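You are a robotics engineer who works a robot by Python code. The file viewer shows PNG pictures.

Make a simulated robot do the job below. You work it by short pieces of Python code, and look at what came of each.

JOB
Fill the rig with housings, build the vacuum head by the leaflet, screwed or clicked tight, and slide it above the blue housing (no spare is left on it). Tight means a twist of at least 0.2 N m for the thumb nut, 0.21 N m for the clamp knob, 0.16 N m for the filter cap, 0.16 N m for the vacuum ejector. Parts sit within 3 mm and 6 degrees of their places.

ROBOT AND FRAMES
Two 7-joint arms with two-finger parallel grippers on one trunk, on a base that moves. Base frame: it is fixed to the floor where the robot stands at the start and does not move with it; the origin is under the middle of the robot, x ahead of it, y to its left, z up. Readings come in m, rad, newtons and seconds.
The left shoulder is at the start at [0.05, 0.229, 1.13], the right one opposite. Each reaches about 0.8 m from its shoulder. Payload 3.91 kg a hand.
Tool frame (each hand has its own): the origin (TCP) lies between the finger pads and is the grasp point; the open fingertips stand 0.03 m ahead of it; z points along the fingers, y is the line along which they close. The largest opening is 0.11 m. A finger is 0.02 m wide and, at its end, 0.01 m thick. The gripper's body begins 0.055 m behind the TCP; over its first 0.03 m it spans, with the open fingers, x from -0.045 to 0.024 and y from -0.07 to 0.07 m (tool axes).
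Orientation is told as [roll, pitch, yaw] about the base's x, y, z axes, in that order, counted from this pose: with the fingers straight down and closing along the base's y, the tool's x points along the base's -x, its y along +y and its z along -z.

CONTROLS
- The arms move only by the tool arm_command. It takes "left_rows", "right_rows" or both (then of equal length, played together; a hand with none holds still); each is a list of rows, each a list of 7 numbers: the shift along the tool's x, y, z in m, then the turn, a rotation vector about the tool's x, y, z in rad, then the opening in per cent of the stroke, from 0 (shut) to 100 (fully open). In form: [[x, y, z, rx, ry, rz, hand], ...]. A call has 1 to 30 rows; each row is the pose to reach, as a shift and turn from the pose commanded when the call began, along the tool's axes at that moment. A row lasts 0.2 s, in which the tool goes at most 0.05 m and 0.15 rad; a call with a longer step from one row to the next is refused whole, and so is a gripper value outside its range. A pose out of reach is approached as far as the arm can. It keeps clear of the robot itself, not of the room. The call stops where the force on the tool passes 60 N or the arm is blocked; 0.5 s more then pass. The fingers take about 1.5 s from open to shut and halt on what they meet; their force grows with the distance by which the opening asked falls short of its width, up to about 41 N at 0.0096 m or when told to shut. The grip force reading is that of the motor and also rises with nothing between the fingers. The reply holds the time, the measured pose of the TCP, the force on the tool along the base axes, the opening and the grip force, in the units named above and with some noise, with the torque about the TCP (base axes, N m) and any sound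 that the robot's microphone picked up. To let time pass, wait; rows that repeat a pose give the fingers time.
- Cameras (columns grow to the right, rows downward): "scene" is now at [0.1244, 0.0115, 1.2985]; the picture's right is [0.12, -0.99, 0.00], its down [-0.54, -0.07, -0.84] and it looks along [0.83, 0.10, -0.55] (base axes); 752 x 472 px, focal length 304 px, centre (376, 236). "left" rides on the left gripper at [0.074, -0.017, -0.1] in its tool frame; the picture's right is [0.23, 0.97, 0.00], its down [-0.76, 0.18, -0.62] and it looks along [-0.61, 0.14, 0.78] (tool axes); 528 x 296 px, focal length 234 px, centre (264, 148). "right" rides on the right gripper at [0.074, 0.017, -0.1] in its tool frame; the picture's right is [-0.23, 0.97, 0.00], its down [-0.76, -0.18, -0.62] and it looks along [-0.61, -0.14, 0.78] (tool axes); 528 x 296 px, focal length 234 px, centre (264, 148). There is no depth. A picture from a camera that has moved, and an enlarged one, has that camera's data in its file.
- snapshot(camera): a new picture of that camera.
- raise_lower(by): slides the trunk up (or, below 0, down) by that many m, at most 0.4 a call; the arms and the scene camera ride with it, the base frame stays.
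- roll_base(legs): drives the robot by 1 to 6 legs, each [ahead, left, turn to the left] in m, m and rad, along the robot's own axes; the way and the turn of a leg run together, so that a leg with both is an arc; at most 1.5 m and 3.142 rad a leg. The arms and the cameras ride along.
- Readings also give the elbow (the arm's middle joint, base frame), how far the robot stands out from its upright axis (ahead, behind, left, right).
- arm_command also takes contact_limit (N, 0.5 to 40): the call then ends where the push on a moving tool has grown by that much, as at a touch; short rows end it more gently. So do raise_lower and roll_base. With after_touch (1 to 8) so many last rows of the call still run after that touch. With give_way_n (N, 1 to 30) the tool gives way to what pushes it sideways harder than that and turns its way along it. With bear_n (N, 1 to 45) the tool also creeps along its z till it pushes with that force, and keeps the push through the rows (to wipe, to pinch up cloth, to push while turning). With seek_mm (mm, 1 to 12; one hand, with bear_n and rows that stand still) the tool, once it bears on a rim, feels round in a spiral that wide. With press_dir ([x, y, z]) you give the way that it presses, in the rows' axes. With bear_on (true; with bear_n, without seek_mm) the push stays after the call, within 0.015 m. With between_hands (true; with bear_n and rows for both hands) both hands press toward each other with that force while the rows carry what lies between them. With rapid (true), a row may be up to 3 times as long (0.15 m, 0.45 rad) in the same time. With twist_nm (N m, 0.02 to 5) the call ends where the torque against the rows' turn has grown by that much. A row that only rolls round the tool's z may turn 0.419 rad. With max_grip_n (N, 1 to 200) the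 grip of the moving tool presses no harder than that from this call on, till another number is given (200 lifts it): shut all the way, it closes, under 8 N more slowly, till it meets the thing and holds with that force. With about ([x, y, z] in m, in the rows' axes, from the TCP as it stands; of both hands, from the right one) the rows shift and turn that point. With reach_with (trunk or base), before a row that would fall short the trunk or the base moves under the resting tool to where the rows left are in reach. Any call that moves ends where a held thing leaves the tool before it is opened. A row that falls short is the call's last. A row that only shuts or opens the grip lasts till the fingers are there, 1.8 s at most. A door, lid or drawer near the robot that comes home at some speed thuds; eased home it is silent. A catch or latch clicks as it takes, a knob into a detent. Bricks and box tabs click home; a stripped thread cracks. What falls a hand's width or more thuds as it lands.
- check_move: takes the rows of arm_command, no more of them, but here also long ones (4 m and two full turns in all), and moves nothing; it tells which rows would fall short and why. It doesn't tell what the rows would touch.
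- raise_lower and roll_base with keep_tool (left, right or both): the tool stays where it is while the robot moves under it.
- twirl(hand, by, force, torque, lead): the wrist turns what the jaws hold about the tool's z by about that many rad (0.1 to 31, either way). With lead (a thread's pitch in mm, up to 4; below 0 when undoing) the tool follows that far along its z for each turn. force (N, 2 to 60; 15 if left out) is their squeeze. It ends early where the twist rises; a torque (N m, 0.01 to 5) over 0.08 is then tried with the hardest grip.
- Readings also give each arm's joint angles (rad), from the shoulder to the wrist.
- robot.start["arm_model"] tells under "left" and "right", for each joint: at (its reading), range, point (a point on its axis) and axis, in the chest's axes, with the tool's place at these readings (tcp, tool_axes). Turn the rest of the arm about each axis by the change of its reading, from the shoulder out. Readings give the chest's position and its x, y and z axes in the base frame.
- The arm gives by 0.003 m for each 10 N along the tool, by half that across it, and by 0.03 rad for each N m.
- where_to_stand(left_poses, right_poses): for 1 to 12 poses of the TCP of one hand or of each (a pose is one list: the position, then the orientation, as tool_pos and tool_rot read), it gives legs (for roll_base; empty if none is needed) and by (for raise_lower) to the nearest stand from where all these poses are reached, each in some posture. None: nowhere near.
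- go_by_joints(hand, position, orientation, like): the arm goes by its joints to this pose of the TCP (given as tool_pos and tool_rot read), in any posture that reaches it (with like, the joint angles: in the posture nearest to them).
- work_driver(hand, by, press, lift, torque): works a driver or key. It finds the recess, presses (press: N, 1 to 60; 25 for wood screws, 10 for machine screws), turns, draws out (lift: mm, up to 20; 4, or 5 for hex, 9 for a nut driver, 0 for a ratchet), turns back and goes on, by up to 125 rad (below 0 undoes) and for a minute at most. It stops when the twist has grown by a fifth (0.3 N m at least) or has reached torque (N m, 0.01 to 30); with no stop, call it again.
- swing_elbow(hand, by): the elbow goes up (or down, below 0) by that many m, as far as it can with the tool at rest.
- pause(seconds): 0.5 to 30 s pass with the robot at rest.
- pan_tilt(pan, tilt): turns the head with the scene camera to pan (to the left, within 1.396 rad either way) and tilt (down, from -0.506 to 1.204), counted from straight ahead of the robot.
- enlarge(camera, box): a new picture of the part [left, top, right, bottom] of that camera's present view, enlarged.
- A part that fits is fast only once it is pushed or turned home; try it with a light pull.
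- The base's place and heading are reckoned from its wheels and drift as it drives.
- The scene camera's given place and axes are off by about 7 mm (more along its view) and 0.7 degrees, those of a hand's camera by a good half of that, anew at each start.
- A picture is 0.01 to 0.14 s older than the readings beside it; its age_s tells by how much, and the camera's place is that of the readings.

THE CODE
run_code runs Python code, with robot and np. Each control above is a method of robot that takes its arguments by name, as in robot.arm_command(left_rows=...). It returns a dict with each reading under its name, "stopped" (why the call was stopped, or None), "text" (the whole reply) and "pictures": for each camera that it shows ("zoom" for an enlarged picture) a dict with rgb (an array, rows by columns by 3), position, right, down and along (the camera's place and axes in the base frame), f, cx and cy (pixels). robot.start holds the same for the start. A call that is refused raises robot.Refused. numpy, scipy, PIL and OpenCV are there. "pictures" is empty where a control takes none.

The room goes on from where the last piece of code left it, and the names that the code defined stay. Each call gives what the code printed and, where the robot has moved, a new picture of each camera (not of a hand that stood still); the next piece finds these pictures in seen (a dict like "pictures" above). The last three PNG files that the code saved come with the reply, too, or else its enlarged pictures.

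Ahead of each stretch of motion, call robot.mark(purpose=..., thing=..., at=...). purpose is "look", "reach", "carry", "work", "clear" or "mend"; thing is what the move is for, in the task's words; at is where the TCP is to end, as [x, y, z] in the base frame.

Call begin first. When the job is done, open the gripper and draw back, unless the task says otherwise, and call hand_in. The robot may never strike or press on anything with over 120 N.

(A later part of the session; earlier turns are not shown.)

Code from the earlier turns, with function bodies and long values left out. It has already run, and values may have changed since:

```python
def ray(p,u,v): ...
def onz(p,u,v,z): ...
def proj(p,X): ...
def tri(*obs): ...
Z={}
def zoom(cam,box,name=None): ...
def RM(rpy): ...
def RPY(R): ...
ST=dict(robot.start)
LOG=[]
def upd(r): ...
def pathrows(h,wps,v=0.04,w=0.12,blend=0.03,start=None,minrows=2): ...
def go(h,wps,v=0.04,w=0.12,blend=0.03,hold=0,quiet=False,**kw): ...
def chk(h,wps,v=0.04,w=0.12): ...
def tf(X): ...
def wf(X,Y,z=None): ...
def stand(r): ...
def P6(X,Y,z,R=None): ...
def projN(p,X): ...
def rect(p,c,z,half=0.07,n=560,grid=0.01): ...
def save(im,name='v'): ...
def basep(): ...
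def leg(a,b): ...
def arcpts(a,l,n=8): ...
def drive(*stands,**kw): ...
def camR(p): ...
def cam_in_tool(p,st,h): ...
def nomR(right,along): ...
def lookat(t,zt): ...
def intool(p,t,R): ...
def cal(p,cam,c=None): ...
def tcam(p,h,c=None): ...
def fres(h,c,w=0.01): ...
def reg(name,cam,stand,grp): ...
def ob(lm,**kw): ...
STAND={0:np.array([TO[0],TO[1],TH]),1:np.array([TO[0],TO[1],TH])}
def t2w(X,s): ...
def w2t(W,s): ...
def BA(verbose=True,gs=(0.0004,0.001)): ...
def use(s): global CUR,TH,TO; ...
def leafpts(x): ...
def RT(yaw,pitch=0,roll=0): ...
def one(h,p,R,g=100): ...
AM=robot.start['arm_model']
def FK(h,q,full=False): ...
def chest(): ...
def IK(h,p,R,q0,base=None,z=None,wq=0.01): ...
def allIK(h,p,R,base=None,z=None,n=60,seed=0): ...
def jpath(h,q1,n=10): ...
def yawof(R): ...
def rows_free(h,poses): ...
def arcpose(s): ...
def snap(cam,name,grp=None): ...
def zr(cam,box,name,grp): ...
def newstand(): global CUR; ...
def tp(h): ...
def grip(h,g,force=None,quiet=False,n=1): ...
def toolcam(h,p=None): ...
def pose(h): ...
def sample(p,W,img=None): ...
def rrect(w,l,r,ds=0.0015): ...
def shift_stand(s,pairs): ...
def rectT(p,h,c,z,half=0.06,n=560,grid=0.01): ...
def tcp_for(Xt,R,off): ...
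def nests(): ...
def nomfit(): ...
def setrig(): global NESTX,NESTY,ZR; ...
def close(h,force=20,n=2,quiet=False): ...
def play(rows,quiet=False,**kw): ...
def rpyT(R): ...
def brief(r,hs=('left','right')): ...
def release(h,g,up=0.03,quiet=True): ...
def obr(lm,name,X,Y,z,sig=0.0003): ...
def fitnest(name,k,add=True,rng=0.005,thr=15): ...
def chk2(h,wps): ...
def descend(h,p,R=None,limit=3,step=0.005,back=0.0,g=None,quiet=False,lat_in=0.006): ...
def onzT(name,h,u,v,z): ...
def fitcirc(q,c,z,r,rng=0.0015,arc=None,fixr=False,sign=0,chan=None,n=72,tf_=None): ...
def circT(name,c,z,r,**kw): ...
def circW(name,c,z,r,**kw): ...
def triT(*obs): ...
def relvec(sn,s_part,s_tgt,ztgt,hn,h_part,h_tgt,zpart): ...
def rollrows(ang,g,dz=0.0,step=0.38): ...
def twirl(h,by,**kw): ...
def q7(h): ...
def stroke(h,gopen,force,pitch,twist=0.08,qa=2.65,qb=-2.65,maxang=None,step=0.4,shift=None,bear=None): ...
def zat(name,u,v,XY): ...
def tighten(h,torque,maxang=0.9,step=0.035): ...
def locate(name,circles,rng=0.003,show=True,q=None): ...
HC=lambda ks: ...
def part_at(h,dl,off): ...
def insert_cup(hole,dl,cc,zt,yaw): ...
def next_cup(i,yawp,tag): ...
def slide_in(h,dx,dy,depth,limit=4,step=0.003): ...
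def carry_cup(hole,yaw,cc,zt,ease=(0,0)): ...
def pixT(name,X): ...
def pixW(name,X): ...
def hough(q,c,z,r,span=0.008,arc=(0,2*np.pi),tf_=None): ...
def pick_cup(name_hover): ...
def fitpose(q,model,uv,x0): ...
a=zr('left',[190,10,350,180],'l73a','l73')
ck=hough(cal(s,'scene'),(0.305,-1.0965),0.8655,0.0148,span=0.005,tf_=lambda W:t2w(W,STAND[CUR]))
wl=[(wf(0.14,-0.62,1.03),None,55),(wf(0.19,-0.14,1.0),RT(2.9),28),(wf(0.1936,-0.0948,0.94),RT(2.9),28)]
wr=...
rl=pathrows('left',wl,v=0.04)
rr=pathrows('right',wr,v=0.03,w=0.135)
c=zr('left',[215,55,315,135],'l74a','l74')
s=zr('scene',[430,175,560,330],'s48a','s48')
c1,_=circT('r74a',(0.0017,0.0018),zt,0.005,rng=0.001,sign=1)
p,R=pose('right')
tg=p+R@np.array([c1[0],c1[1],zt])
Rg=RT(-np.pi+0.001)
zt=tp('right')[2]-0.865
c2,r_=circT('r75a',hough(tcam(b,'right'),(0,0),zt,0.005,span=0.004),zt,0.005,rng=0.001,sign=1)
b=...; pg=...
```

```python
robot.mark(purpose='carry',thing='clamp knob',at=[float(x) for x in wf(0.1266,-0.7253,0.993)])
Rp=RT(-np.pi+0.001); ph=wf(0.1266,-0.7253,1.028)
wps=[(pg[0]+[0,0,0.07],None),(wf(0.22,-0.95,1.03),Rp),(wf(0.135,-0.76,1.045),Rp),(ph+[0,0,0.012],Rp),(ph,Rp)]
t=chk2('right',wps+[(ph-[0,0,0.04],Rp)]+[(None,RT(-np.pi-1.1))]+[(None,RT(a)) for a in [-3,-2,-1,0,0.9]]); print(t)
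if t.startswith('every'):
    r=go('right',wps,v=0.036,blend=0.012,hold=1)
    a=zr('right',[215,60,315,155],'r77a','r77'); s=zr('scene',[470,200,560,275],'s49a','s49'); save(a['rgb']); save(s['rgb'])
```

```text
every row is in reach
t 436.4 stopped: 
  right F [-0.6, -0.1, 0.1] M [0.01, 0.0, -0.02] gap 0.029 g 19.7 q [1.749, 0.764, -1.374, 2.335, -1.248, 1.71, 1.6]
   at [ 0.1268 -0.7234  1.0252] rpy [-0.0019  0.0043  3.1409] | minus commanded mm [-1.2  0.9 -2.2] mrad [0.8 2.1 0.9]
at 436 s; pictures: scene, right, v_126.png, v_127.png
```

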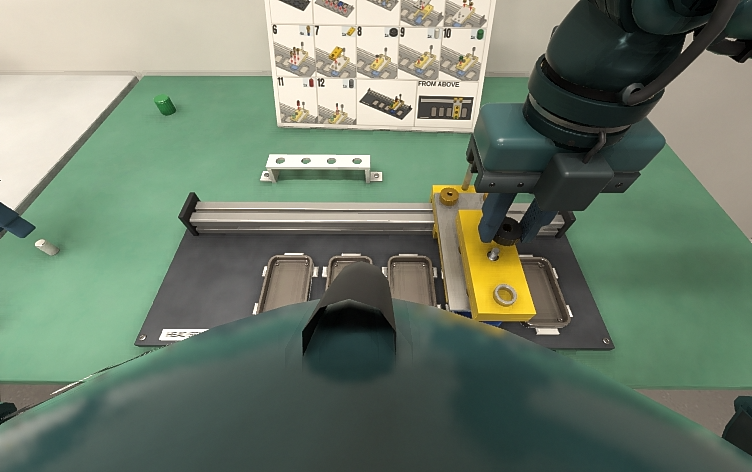

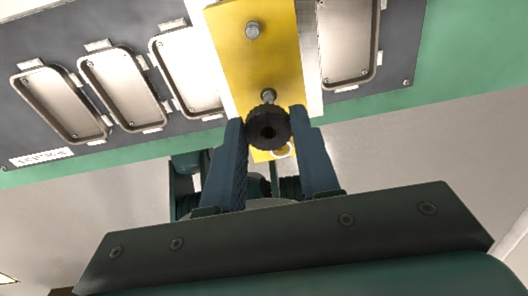

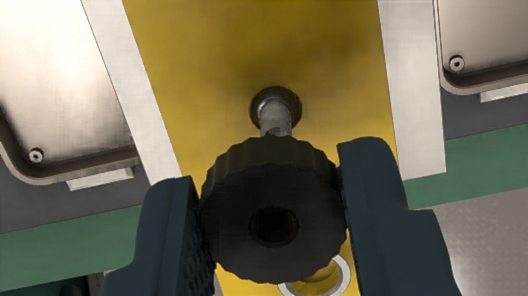

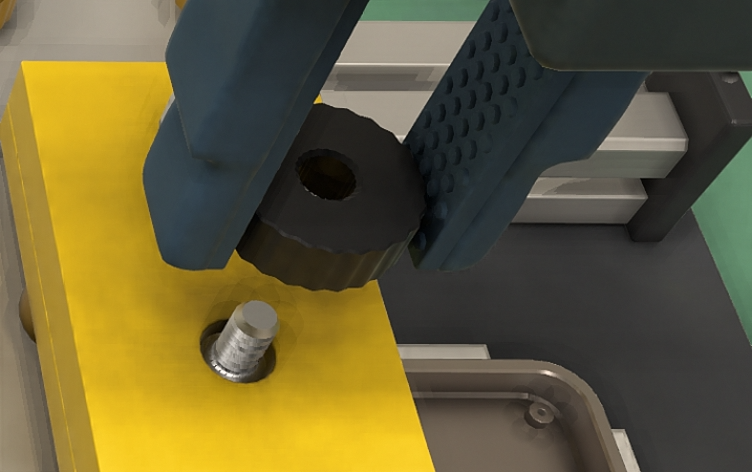

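```python
d=relvec('s49a',(328,174),(260,317),0.965,'r77a',(274,226.5),(276,138.5),0.0191)
d2=relvec('s49a',(328,174),(238,351),0.9535,'r77a',(274,226.5),(276,106),0.0191)
if np.linalg.norm(d[:2])<0.004 and np.linalg.norm((d-d2)[:2])<0.0015:
    p=tp('right'); z0=p[2]+d[2]+0.0153
    r=descend('right',wf(p[0]+d[0],p[1]+d[1],z0-0.012),RT(-np.pi+0.001),limit=3,step=0.003,lat_in=0.012)
    print('below first touch mm',1000*(z0-tp('right')[2]))
    a=zr('right',[215,70,315,165],'r78a','r78'); s=zr('scene',[460,210,550,285],'s50a','s50'); save(a['rgb']); save(s['rgb'])
```

```text
target [ 0.1269 -0.726   0.965 ] part in tool [0.0006 0.0002 0.0191] hand off reading mm [ 1.5 -1.2 -2. ] res [0.21 0.07 0.27 0.07] 
  part->target mm [ -1.95  -1.3  -39.11]
target [ 0.127  -0.7258  0.9535] part in tool [0.0006 0.0002 0.0191] hand off reading mm [-0.2 -0.1  0.2] res [0.31 0.1  0.4  0.11] 
  part->target mm [ -0.23  -2.18 -52.75]
at 436 s; pictures: none, as the robot has not moved
```

```python
a=zr('right',[228,15,316,112],'r77b','r77'); b=zr('right',[224,78,312,127],'r77c','r77')
zt=tp('right')[2]-0.965
save(np.hstack([rectT(b,'right',(0.002,0),zt,0.012,n=480,grid=0.002),rectT(b,'right',(0.002,0),zt+0.0115,0.012,n=480,grid=0.002)]))
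ch,rh=circT('r77c',onzT('r77a','right',276,106,zt+0.0115)[:2],zt+0.0115,0.0067,rng=0.001,arc=(-2.2,2.2))
save(np.hstack([rectT(a,'right',(0.025,0),zt+0.0115,0.04,n=480,grid=0.005),rect(cal(Z['s48a'],'scene'),(0.15,-0.7253),0.9535,0.04,n=480,grid=0.005)]))
circW('s49a',(0.127,-0.7258),0.9535,0.0067,rng=0.001,arc=(0.9,5.2))
```

```text
r77c tool circle z 0.0717 [-0.0005  0.0015] r 0.00680 rms 0.02 n 72
s49a table circle z 0.9535 [ 0.127  -0.7258] r 0.00678 rms 0.06 n 70
at 436 s; pictures: v_128.png, v_129.png
```

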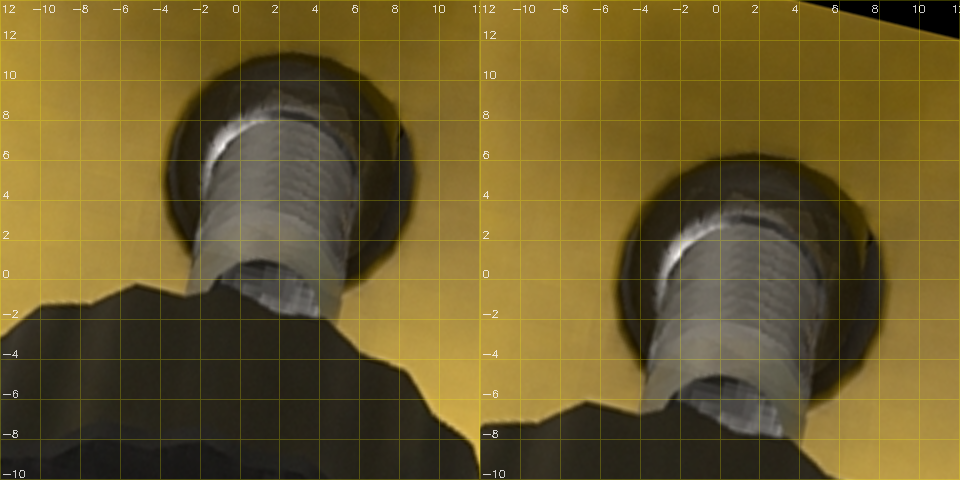

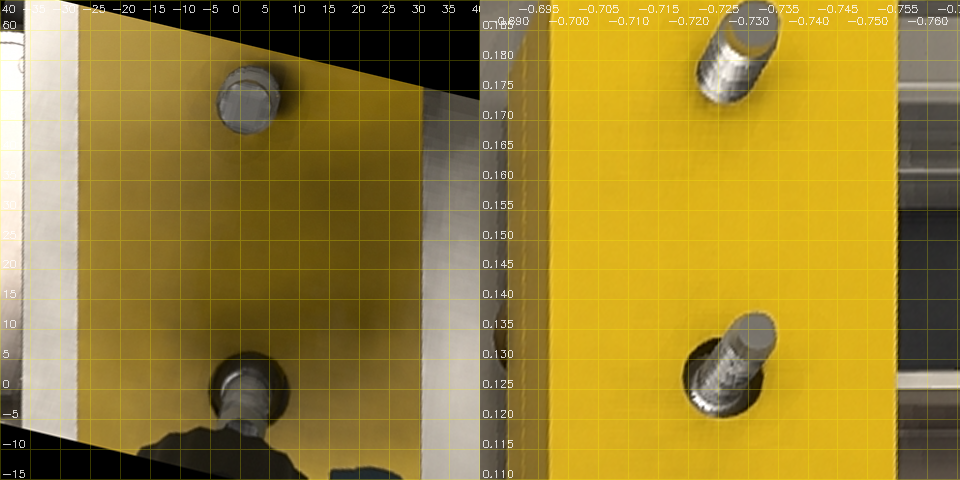

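```python
p=tp('right'); z0=p[2]-0.0411+0.0153
r=descend('right',wf(p[0]-0.0015,p[1]-0.0012,z0-0.012),RT(-np.pi+0.001),limit=3,step=0.003,lat_in=0.012)
print('below first touch mm',1000*(z0-tp('right')[2]))
a=zr('right',[215,70,315,165],'r78a','r78'); s=zr('scene',[460,210,550,285],'s50a','s50'); save(a['rgb']); save(s['rgb'])
```

```text
t 439.0 stopped: stopped in row 10 (right hand): the force on the tool changed by as much as was asked; the commanded pose now 
  right F [-0.8, 0.7, -0.1] M [0.03, 0.03, 0.0] gap 0.029 g 19.9 q [1.735, 0.784, -1.433, 2.367, -1.311, 1.665, 1.597]
   at [ 0.1257 -0.7248  1.0017] rpy [-0.0011 -0.0019 -3.1415] | minus commanded mm [0. 0. 0.] mrad [0. 0. 0.]
below first touch mm -2.3612708585136755
at 439 s; pictures: scene, right, v_130.png, v_131.png
```

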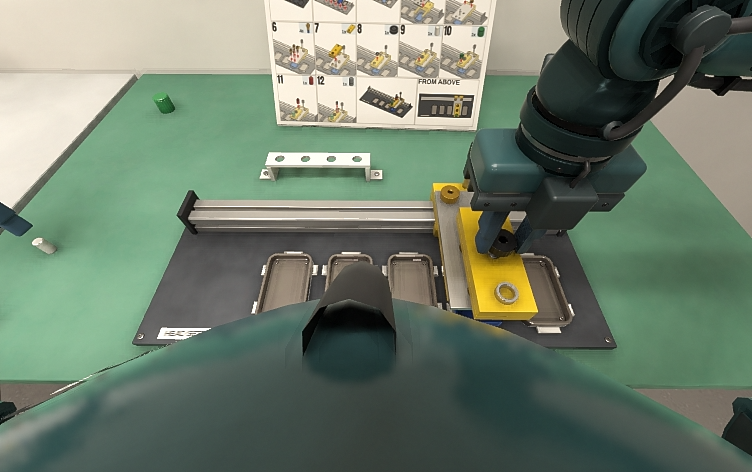

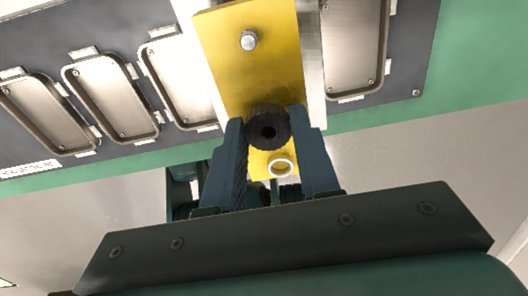

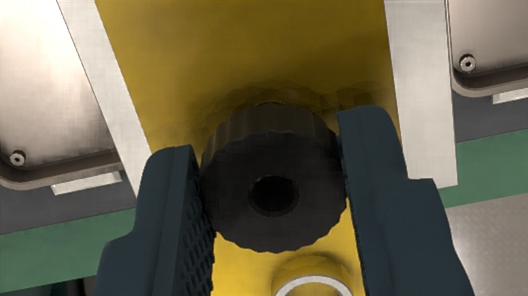

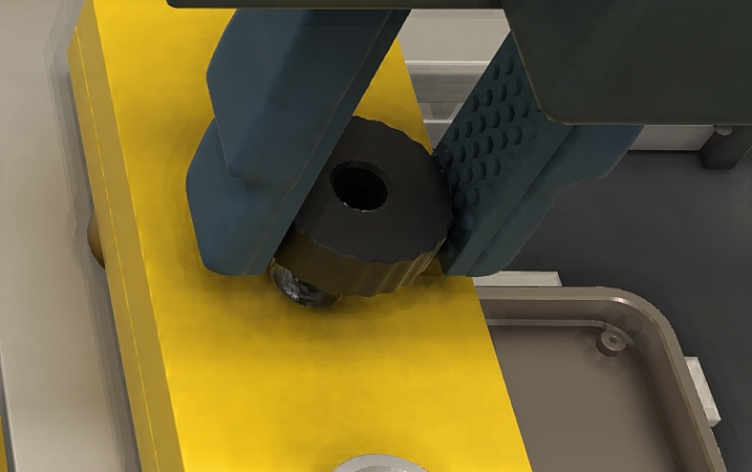

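```python
a=zr('right',[195,10,335,190],'r78b','r78'); zt2=tp('right')[2]-0.9535
save(np.hstack([rectT(a,'right',(0.0,0),zt2,0.065,n=650,grid=0.005),rectT(Z['r77b'],'right',(0.0,0),0.0717,0.065,n=650,grid=0.005)]))
for z_ in [zt2-0.0095]: circT('r78b',hough(tcam(a,'right'),(0.05,0.001),z_,0.0042,span=0.004),z_,0.0042,rng=0.0008)
circT('r77b',hough(tcam(Z['r77b'],'right'),(0.05,0.001),0.0717-0.0095,0.0042,span=0.004),0.0717-0.0095,0.0042,rng=0.0008)
print(zat('s50a',360,186,(0.1268,-0.7258)))
s=cal(Z['s50a'],'scene'); print(w2t(onz(s,360,186,tp('right')[2]-0.0191),STAND[CUR]),w2t(onz(s,307,273,0.9535),STAND[CUR]))
```

```text
r78b tool circle z 0.0387 [0.0491 0.    ] r 0.00400 rms 0.06 n 72
r77b tool circle z 0.0622 [0.049  0.0022] r 0.00437 rms 0.10 n 72
(0.9813, 0.0005)
[ 0.1261 -0.7247  0.9826] [ 0.1274 -0.7255  0.9535]
at 439 s; pictures: v_132.png
```

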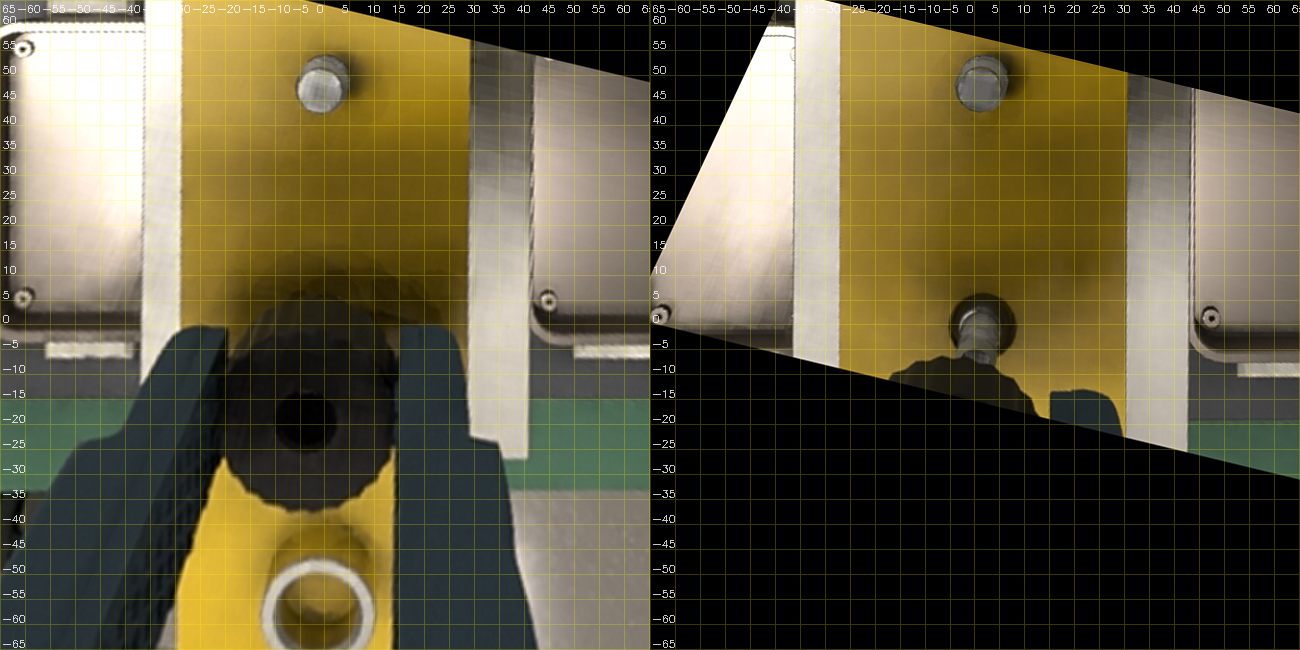

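```python
r=slide_in('right',-0.0018,-0.0002,0.012,limit=4)
print('below first touch mm',1000*(z0-tp('right')[2]))
a=zr('right',[195,10,335,190],'r79b','r79'); s=zr('scene',[460,210,550,285],'s51a','s51'); zt2=tp('right')[2]-0.9535
circT('r79b',hough(tcam(a,'right'),(0.05,0.001),zt2-0.0095,0.0042,span=0.004),zt2-0.0095,0.0042,rng=0.0008); save(s['rgb'])
```

```text
t 441.0 stopped: stopped in row 7 (right hand): the force on the tool changed by as much as was asked; the commanded pose now l
  right F [-0.2, 0.6, -0.6] M [0.03, 0.0, 0.01] gap 0.029 g 19.7 q [1.717, 0.784, -1.445, 2.377, -1.337, 1.653, 1.604]
   at [ 0.1255 -0.7254  0.9935] rpy [-0.0004 -0.0047 -3.1393] | minus commanded mm [0. 0. 0.] mrad [0. 0. 0.]
below first touch mm 5.83692959457327
r79b tool circle z 0.0305 [0.0501 0.0005] r 0.00401 rms 0.02 n 72
at 441 s; pictures: scene, right, v_133.png
```

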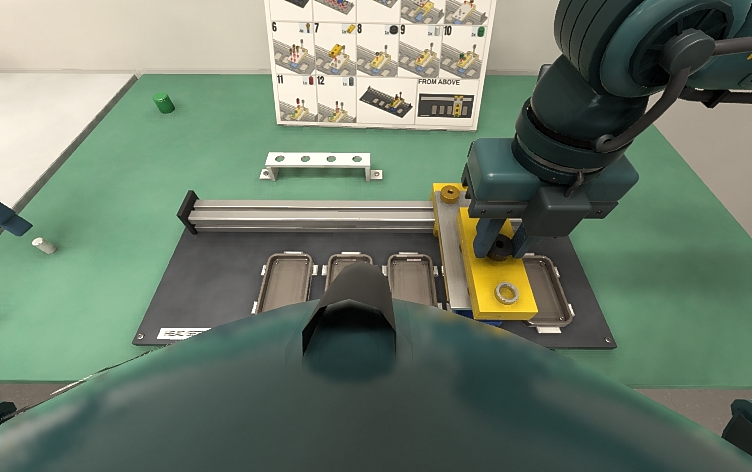

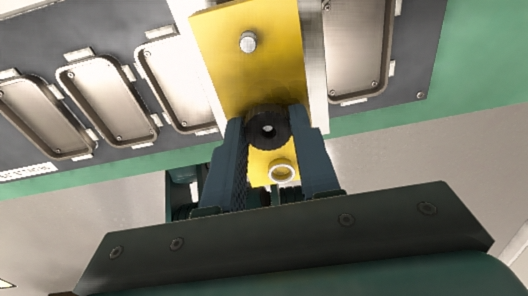

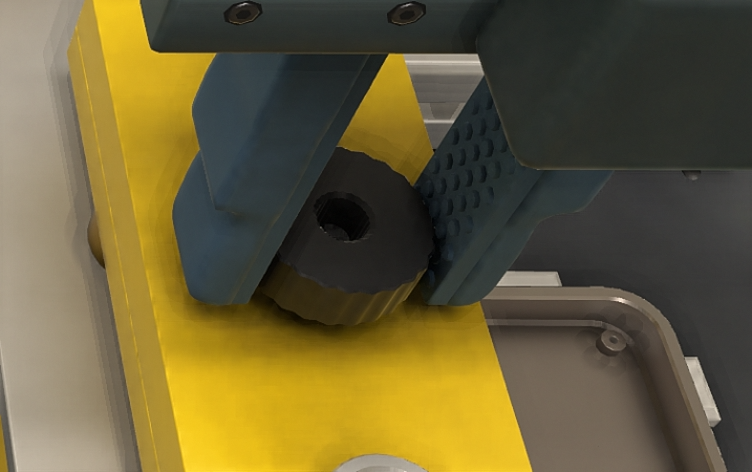

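```python
XYP=(0.1268,-0.7258); print('start',zat('s51a',344,216,XYP))
robot.mark(purpose='work',thing='clamp knob',at=[float(x) for x in wf(0.1262,-0.7255,0.988)])
r=stroke('right',0,18,1.25,twist=0.12,maxang=1.05,bear=3,step=0.3)
if not r['stopped']:
    r=stroke('right',32,12,1.25,twist=0.1,bear=3,step=0.38)
a=zr('right',[215,70,315,165],'r80a','r80'); s=zr('scene',[460,210,550,285],'s52a','s52'); save(a['rgb']); save(s['rgb'])
```

```text
start (0.9726, 0.0002)
stroke 1.04 rad gap,grip (0.029, 19.7) F [3.0, 3.2, 1.9] M [-0.02, 0.03, 0.04] z 0.9928 t 442.4 [] 
stroke 5.23 rad gap,grip (0.028, 8.0) F [3.8, 1.5, 2.5] M [-0.06, -0.12, 0.04] z 0.9908 t 450.7 []
at 451 s; pictures: scene, right, v_134.png, v_135.png
```

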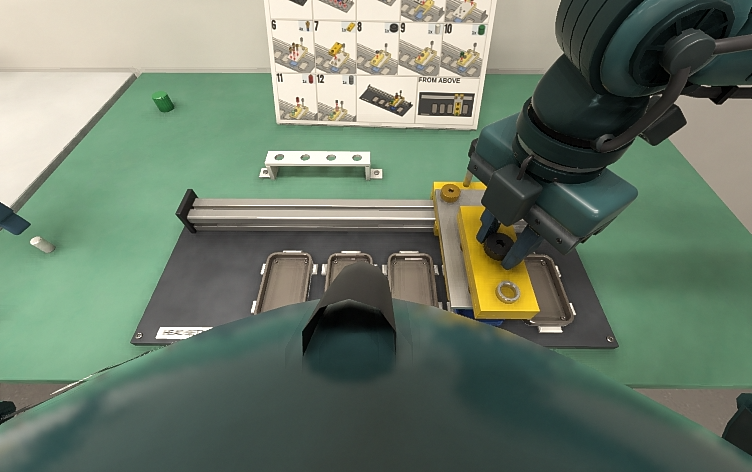

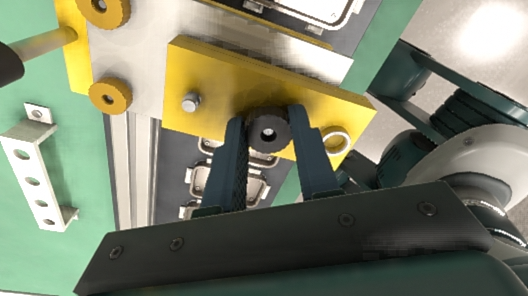

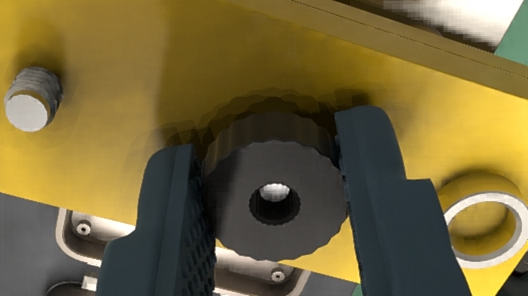

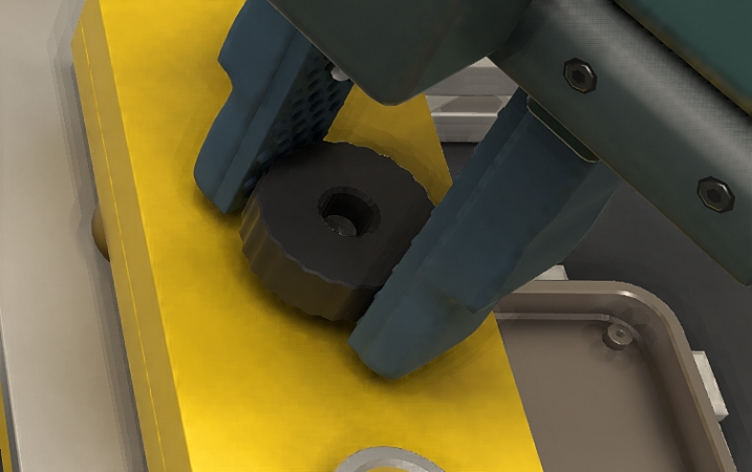

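```python
print(ST['chest position'],ST['chest axes'],ST['robot x, y, heading'],basep())
def centre(h,zt,r,sign=1,tag=[0],**kw):
    tag[0]+=1; n='cen%d'%tag[0]; b=zr(h,[215,75,315,165],n,n); q=tcam(b,h)
    c,r_,rms,k=fitcirc(q,hough(q,(0,0),zt,r,span=0.005),zt,r,rng=0.0008,**kw); return c,r_,rms
def stroke2(h,gopen,force,pitch,zt,rad,twist=0.08,qa=2.65,qb=-2.65,step=0.4,maxang=None,bear=None,gain=0.8,**kw):
    sg=1 if h=='left' else -1; back=qa-sg*q7(h)
    r=play({h:[[0,0,0,0,0,0,float(gopen)]]+rollrows(-back,gopen,step=0.41)},True)
    if r['stopped']: brief(r,(h,)); return r
    c,r_,rms=centre(h,zt,rad,**kw); sh=np.clip(c*gain,-0.003,0.003) if rms<0.2 and np.linalg.norm(c)>0.0005 else np.zeros(2)
    print(' off axis mm',np.round(c*1000,1),'r %.2f'%(r_*1000),end=' ')
    r=play({h:[[float(sh[0]),float(sh[1]),0,0,0,0,float(gopen)],[float(sh[0]),float(sh[1]),0,0,0,0,0.]] if sh.any() else [[0,0,0,0,0,0,0.]]},True,max_grip_n=force)
    return stroke(h,0,force,pitch,twist,qa=sg*q7(h),qb=qb,step=step,maxang=maxang,bear=bear)
print(centre('right',0.0191,0.005))
for i in range(2):
    r=stroke2('right',33,10,1.25,0.0191,0.005)
    if r['stopped']: break
s=zr('scene',[460,210,550,285],'s53a','s53'); save(s['rgb'])
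```

```text
[0.4143, -0.2685, 1.1156] [[0.9918, 0.1275, -0.0003], [-0.1275, 0.9918, -0.0001], [0.0003, 0.0001, 1.0]] [0.4148, -0.2657, 0.128] [-0.162  -0.5858 -0.0039]
(array([-0.0017, -0.0002]), np.float64(0.0051208036005392634), np.float64(0.05834466315034725))
 off axis mm [-2.7 -1.2] r 5.14 stroke 5.21 rad gap,grip (0.0292, 8.6) F [-2.2, -0.1, 0.9] M [-0.05, 0.08, 0.02] z 0.9878 t 459.3 [] 
 off axis mm [-1.2  0.1] r 5.15 stroke 5.20 rad gap,grip (0.0292, 8.0) F [-3.8, -1.2, 0.4] M [-0.02, 0.15, 0.01] z 0.9873 t 468.3 []
at 468 s; pictures: scene, right, v_136.png
```

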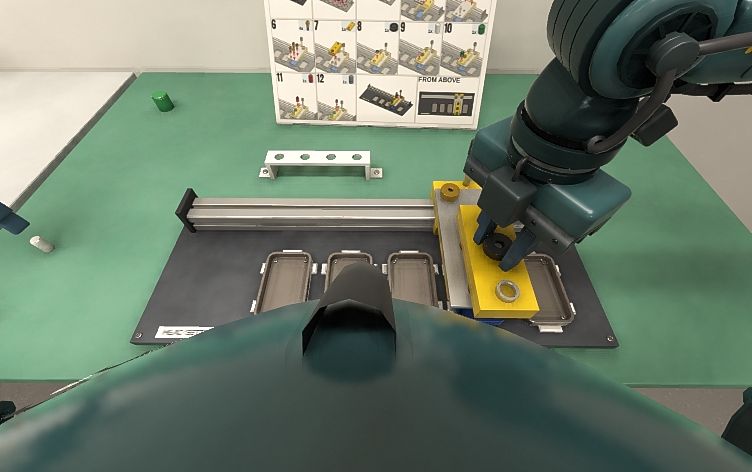

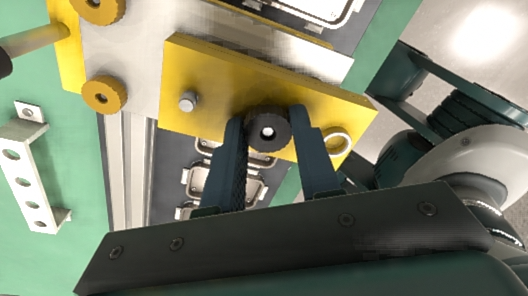

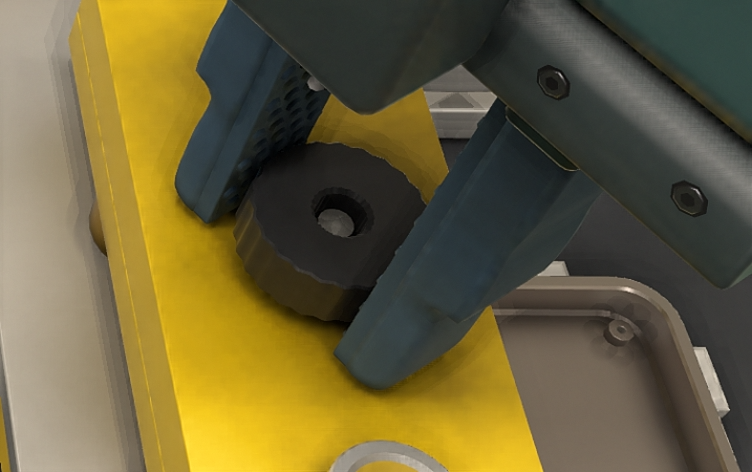

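```python
import inspect
s=snap('scene','s101'); r_=snap('right','r101'); l_=snap('left','l101')
save(s['rgb']); save(r_['rgb']); save(l_['rgb'])
```

```text
at 468 s; pictures: v_137.png, v_138.png, v_139.png
```

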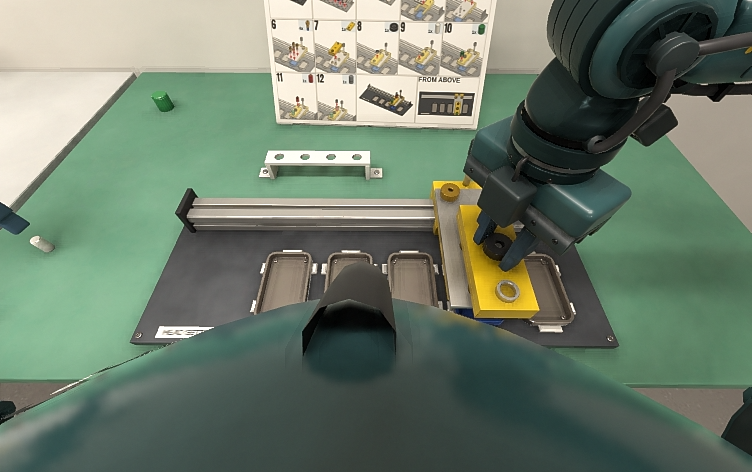

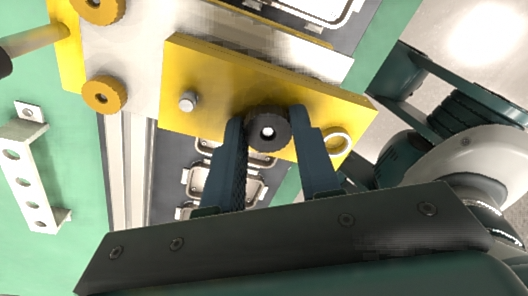

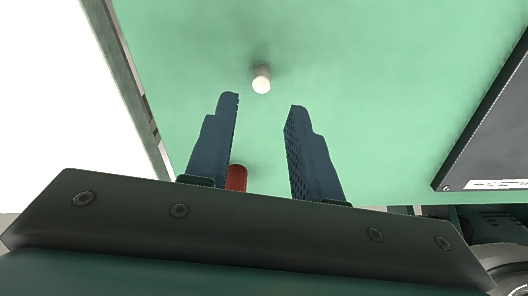

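```python
robot.mark(purpose='work',thing='clamp knob',at=[float(x) for x in pose('right')[0]])
print(tp('right'),q7('right'),ST['right_ft_force'])
r=stroke('right',34,10,1.25,shift=(0,0,-0.0015))
print(tp('right'),q7('right'))
```

```text
[ 0.1263 -0.7229  0.9873] 2.601 [-3.8, -1.2, 0.4]
stroke 2.05 rad gap,grip (0.0283, 10.0) F [0.6, -0.8, 0.1] M [-0.03, -0.04, 0.02] z 0.9885 t 474.8 [] stopped in row 8 (right hand): the torque grew by the amount asked; the commanded pose is 
[ 0.1276 -0.7248  0.9885] -0.546
at 475 s; pictures: scene, right
```

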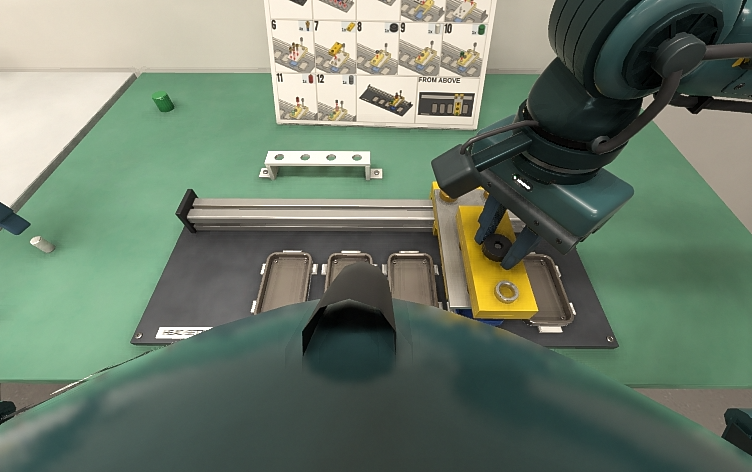

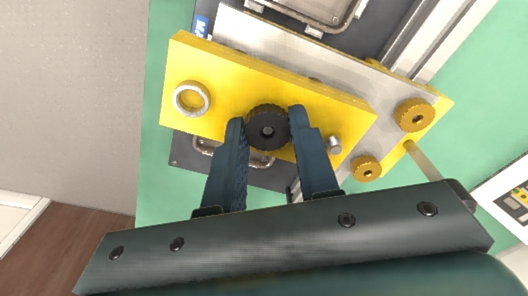

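```python
r=tighten('right',0.32)
print(tp('right'),q7('right'))
```

```text
grip 39.5 0.0278 M0 [0.0, -0.02, -0.02]
turned 0.544 F [-0.2, -1.4, 0.4] M [-0.08, 0.15, -0.07] gap 0.0278 [] stopped in row 17 (right hand): the torque grew by the amount asked; the commanded pose is now the measured one
[ 0.1263 -0.7258  0.9876] -0.002
at 482 s; pictures: scene, right
```

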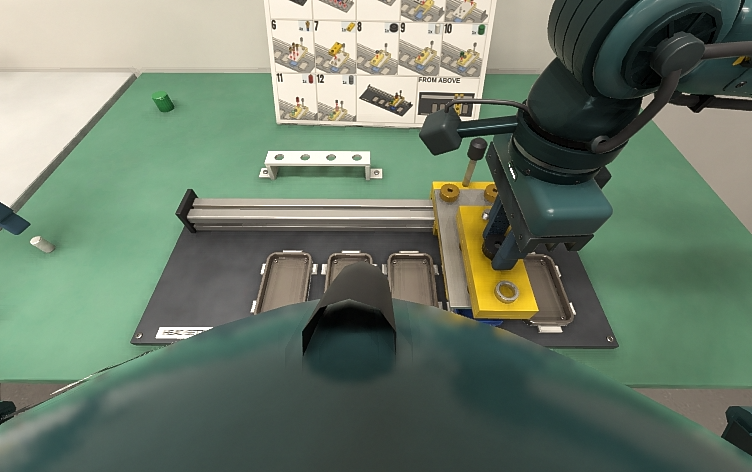

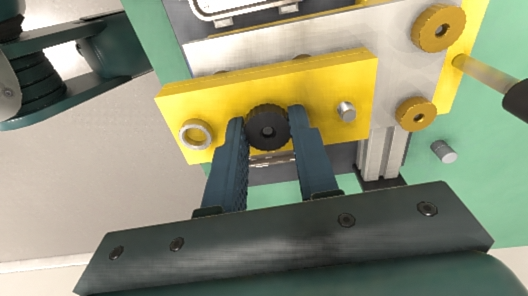

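```python
a=zoom('scene',[395,15,490,75]); b=zoom('scene',[272,70,367,130]); c=zr('right',[150,105,250,165],'r102p','r102')
save(a['rgb']);save(b['rgb']);save(c['rgb'])
for e in LOG:
    if e.get('stopped') and 'torque grew' in e['stopped']: print(e['t'],e.get('right_moment'),e.get('left_moment'),e['stopped'][:60])
```

```text
253.2 [-0.03, 0.04, -0.02] [-0.01, 0.0, -0.02] stopped in row 15 (left hand): the torque grew by the amount
257.8 [-0.05, 0.0, 0.01] [0.0, -0.04, -0.03] stopped in row 8 (left hand): the torque grew by the amount 
341.5 [-0.01, 0.01, -0.01] [-0.01, -0.03, -0.02] stopped in row 4 (left hand): the torque grew by the amount 
345.2 [0.0, 0.04, 0.0] [0.07, 0.06, 0.0] stopped in row 7 (left hand): the torque grew by the amount 
474.8 [-0.03, -0.04, 0.02] [0.03, -0.02, 0.0] stopped in row 8 (right hand): the torque grew by the amount
482.1 [-0.08, 0.15, -0.07] [0.01, -0.02, -0.02] stopped in row 17 (right hand): the torque grew by the amoun
at 482 s; pictures: v_140.png, v_141.png, v_142.png
```

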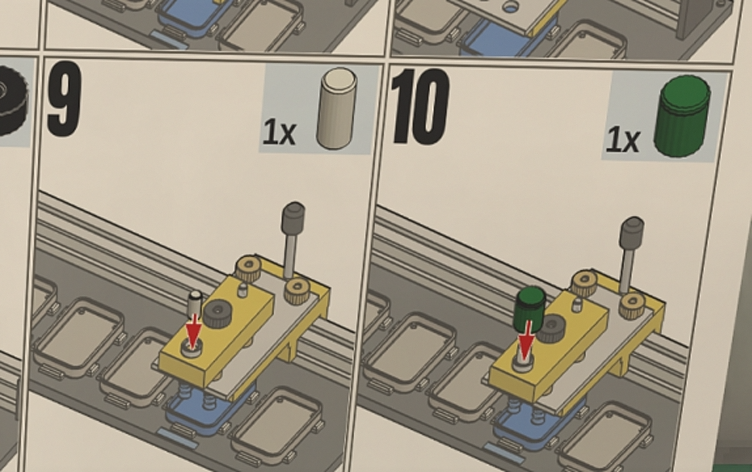

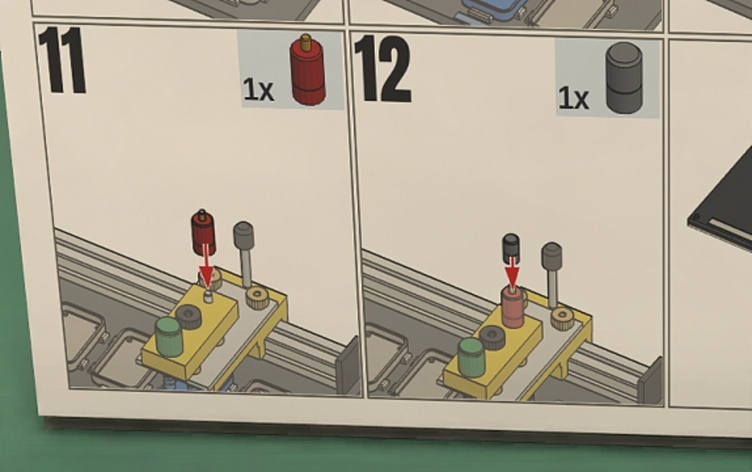

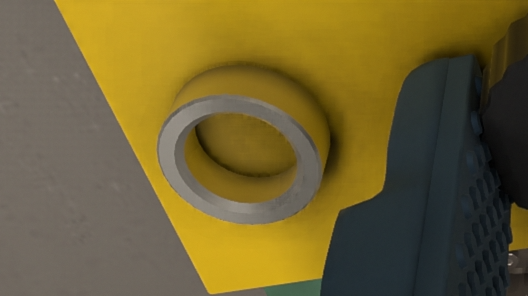

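```python
import types
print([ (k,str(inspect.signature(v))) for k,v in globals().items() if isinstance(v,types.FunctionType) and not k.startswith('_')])
am=robot.start['arm_model']
import json
print(json.dumps(am['left'])[:2500])
print({k:ST[k] for k in ST if k.startswith('chest') or k.startswith('trunk') or k=='stands out' or 'elbow' in k or 'joint' in k})
```

```text
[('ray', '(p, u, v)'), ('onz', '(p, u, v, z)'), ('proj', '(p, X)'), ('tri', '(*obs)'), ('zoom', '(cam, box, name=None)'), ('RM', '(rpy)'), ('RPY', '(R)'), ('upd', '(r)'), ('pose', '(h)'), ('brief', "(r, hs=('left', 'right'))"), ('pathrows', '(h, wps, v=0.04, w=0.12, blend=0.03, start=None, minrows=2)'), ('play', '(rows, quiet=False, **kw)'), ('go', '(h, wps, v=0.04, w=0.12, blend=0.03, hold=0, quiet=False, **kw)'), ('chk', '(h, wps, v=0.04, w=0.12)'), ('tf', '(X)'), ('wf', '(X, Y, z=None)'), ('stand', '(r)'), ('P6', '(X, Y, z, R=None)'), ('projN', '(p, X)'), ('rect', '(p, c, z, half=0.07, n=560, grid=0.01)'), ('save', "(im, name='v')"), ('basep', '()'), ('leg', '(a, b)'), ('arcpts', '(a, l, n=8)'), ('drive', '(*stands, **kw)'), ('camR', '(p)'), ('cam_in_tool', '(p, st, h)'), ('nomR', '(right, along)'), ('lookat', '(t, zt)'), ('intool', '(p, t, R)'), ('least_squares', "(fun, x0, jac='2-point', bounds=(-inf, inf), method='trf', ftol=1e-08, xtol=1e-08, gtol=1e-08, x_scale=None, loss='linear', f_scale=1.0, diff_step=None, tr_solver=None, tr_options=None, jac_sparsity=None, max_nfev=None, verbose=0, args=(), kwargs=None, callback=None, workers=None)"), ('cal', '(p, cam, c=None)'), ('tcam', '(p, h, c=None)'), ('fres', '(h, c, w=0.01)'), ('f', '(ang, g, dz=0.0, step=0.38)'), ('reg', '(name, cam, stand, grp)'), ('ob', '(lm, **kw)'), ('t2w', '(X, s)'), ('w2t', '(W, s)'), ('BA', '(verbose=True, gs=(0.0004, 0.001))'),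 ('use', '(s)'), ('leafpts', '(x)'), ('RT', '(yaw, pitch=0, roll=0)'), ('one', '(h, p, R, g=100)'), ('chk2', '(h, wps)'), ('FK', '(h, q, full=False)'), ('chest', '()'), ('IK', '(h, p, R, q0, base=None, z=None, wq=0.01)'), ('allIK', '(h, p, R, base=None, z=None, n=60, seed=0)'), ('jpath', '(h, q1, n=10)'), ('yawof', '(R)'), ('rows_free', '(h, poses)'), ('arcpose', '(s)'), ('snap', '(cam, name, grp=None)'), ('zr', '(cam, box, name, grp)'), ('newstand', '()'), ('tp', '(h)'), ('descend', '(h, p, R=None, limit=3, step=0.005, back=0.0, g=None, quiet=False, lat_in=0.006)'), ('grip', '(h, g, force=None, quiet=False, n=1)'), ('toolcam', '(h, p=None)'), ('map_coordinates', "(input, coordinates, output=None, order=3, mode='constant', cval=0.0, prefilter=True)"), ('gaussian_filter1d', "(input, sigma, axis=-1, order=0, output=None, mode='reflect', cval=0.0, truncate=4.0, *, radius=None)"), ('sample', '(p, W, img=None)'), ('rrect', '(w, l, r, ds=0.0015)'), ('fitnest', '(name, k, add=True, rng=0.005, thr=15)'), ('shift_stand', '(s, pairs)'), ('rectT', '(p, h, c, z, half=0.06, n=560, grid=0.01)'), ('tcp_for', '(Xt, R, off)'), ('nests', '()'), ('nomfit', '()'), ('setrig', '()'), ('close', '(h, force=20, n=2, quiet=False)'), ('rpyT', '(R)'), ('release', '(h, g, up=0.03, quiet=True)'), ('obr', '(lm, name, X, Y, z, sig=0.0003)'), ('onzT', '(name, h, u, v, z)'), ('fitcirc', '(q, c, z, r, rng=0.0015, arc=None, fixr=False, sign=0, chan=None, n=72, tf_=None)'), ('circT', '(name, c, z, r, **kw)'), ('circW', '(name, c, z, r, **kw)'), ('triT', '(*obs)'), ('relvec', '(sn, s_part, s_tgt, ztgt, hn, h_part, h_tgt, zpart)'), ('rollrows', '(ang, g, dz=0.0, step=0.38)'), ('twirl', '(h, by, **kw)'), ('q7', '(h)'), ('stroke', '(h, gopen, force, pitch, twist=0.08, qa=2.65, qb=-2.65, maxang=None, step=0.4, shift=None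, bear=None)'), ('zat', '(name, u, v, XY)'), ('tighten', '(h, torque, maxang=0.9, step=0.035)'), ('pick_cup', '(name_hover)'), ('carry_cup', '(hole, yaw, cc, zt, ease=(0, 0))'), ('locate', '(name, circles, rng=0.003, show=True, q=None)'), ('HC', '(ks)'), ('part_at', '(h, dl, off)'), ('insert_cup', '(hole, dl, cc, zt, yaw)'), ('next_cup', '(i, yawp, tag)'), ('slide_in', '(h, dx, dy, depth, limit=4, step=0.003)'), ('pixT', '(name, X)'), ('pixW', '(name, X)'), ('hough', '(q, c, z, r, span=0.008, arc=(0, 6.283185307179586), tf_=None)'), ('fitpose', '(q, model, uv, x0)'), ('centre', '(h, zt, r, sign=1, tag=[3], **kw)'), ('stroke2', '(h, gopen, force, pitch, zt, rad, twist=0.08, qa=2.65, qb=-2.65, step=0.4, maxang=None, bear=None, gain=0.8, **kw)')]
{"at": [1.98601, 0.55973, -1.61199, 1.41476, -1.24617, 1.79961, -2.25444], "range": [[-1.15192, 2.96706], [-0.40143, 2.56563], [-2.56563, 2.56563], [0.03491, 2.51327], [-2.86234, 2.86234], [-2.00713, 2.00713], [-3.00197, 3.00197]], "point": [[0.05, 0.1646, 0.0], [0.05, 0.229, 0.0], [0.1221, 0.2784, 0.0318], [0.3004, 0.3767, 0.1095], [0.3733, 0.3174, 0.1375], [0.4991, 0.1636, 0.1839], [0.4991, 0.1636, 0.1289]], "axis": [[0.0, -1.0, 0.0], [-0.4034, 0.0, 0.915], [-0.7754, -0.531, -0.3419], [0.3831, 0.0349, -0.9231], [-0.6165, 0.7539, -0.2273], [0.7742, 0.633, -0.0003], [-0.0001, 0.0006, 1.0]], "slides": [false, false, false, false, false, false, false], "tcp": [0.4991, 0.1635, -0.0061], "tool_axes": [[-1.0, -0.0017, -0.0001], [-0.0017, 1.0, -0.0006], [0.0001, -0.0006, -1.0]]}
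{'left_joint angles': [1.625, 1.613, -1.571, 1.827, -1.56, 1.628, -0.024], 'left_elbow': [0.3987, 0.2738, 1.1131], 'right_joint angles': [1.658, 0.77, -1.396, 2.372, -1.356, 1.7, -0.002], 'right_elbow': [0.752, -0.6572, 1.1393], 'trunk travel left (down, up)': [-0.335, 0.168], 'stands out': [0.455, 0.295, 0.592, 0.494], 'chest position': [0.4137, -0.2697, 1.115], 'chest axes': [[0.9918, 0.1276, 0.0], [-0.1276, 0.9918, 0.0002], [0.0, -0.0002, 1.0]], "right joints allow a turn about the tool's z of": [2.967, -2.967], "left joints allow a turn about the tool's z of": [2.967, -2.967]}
at 482 s; pictures: none, as the robot has not moved
```

```python
ql=np.array(ST['left_joint angles']); qr=np.array(ST['right_joint angles'])
def test(base,z=1.115):
    out=[]
    for nm,h,X,q0 in [('cap','left',(0.568,-0.122,0.895),ql),('port','left',(0.077,-0.7255,1.0),ql),('ej','left',(0.080,-0.0634,0.905),ql),('stud','left',(0.177,-0.726,1.01),ql),('Rnip','right',(0.177,-0.726,1.04),qr),('Rport','right',(0.077,-0.7255,1.0),qr),('Rsil','right',(0.3285,-0.870,0.893),qr)]:
        best=None
        for yaw in (0,1.57,3.14,-1.57):
            q,e,pts=IK(h,wf(*X),RT(yaw),q0,base,z,wq=0.01)
            rg=np.array(AM[h]['range']); m=np.minimum(q-rg[:,0],rg[:,1]-q)[:6].min()
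            sc=e*1000+0.01*abs(q[6])
            if best is None or sc<best[0]: best=(sc,e,m,q,pts[3])
        out.append('%s e%.0f m%.2f q4 %.2f'%(nm,best[1]*1000,best[2],best[3][3]))
    print(base,z,' | '.join(out))
for b in [(-0.162,-0.586,0),(-0.15,-0.40,-0.6),(-0.17,-0.40,-0.7),(-0.175,-0.42,-0.9),(-0.1775,-0.41,-1.17),(-0.16,-0.35,-0.6)]:
    for z in (1.115,1.25): test(b,z)
```

```text
(-0.162, -0.586, 0) 1.115 cap e59 m0.10 q4 0.13 | port e0 m0.18 q4 1.75 | ej e0 m0.47 q4 2.05 | stud e0 m0.24 q4 1.49 | Rnip e0 m0.22 q4 2.16 | Rport e10 m0.05 q4 2.46 | Rsil e0 m0.48 q4 1.64
(-0.162, -0.586, 0) 1.25 cap e74 m0.10 q4 0.13 | port e0 m0.18 q4 1.76 | ej e0 m0.57 q4 1.92 | stud e0 m0.24 q4 1.51 | Rnip e0 m0.28 q4 2.24 | Rport e13 m0.05 q4 2.46 | Rsil e0 m0.74 q4 1.50
(-0.15, -0.4, -0.6) 1.115 cap e0 m0.52 q4 0.95 | port e0 m0.24 q4 1.38 | ej e28 m0.05 q4 2.46 | stud e0 m0.33 q4 1.25 | Rnip e0 m0.26 q4 1.65 | Rport e0 m0.31 q4 2.09 | Rsil e5 m0.10 q4 0.13
(-0.15, -0.4, -0.6) 1.25 cap e0 m0.70 q4 0.74 | port e0 m0.24 q4 1.40 | ej e0 m0.05 q4 2.46 | stud e0 m0.37 q4 1.28 | Rnip e0 m0.44 q4 1.72 | Rport e0 m0.41 q4 2.10 | Rsil e17 m0.10 q4 0.13
(-0.17, -0.4, -0.7) 1.115 cap e0 m0.52 q4 0.88 | port e0 m0.37 q4 1.48 | ej e19 m0.05 q4 2.46 | stud e0 m0.33 q4 1.34 | Rnip e0 m0.27 q4 1.44 | Rport e0 m0.32 q4 1.92 | Rsil e27 m0.10 q4 0.13
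(-0.17, -0.4, -0.7) 1.25 cap e0 m0.60 q4 0.64 | port e0 m0.40 q4 1.49 | ej e0 m0.05 q4 2.41 | stud e0 m0.50 q4 1.37 | Rnip e0 m0.45 q4 1.51 | Rport e0 m0.48 q4 1.93 | Rsil e40 m0.10 q4 0.13
(-0.175, -0.42, -0.9) 1.115 cap e0 m0.53 q4 0.89 | port e0 m0.33 q4 1.77 | ej e0 m0.05 q4 2.40 | stud e0 m0.33 q4 1.66 | Rnip e0 m0.28 q4 1.19 | Rport e0 m0.34 q4 1.73 | Rsil e52 m0.05 q4 0.30
(-0.175, -0.42, -0.9) 1.25 cap e0 m0.62 q4 0.65 | port e0 m0.52 q4 1.78 | ej e0 m0.05 q4 2.25 | stud e0 m0.50 q4 1.69 | Rnip e0 m0.37 q4 1.26 | Rport e0 m0.48 q4 1.74 | Rsil e67 m0.05 q4 0.26
(-0.1775, -0.41, -1.17) 1.115 cap e0 m0.49 q4 0.86 | port e0 m0.32 q4 1.98 | ej e0 m0.05 q4 2.23 | stud e0 m0.30 q4 1.89 | Rnip e14 m0.05 q4 0.93 | Rport e0 m0.33 q4 1.43 | Rsil e104 m0.05 q4 0.76
(-0.1775, -0.41, -1.17) 1.25 cap e0 m0.26 q4 0.61 | port e0 m0.52 q4 1.99 | ej e0 m0.13 q4 2.09 | stud e0 m0.52 q4 1.92 | Rnip e11 m0.05 q4 0.98 | Rport e0 m0.33 q4 1.44 | Rsil e120 m0.05 q4 0.70
(-0.16, -0.35, -0.6) 1.115 cap e0 m0.51 q4 0.94 | port e0 m0.09 q4 1.07 | ej e51 m0.05 q4 2.46 | stud e0 m0.17 q4 0.89 | Rnip e0 m0.24 q4 1.53 | Rport e0 m0.29 q4 1.98 | Rsil e22 m0.10 q4 0.13
(-0.16, -0.35, -0.6) 1.25 cap e0 m0.68 q4 0.72 | port e0 m0.09 q4 1.08 | ej e20 m0.05 q4 2.46 | stud e0 m0.19 q4 0.92 | Rnip e0 m0.45 q4 1.60 | Rport e0 m0.50 q4 1.99 | Rsil e34 m0.10 q4 0.13
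at 482 s; pictures: none, as the robot has not moved
```

```python
b=zr('left',[215,35,315,125],'l103','l103')
zt=tp('left')[2]-0.8735
c0=hough(tcam(b,'left'),(0,0),zt,0.006); c1,r1=circT('l103',c0,zt,0.006,rng=0.001)
save(rectT(b,'left',c1,zt,half=0.02,grid=0.005)); save(b['rgb'])
b2=zr('right',[400,115,490,185],'r103','r103'); save(b2['rgb'])
print(tp('left'),rpyT(pose('left')[1]),tp('right'),rpyT(pose('right')[1]))
print(pixW('r103',(0.3285,-0.870,0.876)))
for base in [(-0.17,-0.47,-0.65),(-0.17,-0.45,-0.65),(-0.17,-0.49,-0.7)]: test(base)
```

```text
l103 tool circle z 0.0679 [ 0.0013 -0.0006] r 0.00676 rms 0.08 n 65
[ 0.1927 -0.0951  0.9414] [-0.0002  0.0026  2.901 ] [ 0.1263 -0.7258  0.9876] [-0.0126 -0.0002 -1.521 ]
(np.float64(288.0719092444032), np.float64(182.84680049692716))
(-0.17, -0.47, -0.65) 1.115 cap e0 m0.51 q4 0.61 | port e0 m0.39 q4 1.76 | ej e0 m0.05 q4 2.38 | stud e0 m0.34 q4 1.62 | Rnip e0 m0.29 q4 1.56 | Rport e0 m0.29 q4 2.03 | Rsil e8 m0.10 q4 0.13
(-0.17, -0.45, -0.65) 1.115 cap e0 m0.51 q4 0.69 | port e0 m0.38 q4 1.67 | ej e0 m0.05 q4 2.44 | stud e0 m0.34 q4 1.53 | Rnip e0 m0.28 q4 1.55 | Rport e0 m0.28 q4 2.02 | Rsil e11 m0.10 q4 0.13
(-0.17, -0.49, -0.7) 1.115 cap e0 m0.52 q4 0.56 | port e0 m0.34 q4 1.89 | ej e0 m0.05 q4 2.28 | stud e0 m0.34 q4 1.76 | Rnip e0 m0.30 q4 1.51 | Rport e0 m0.30 q4 1.99 | Rsil e11 m0.05 q4 0.14
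at 482 s; pictures: v_143.png, v_144.png, v_145.png
```

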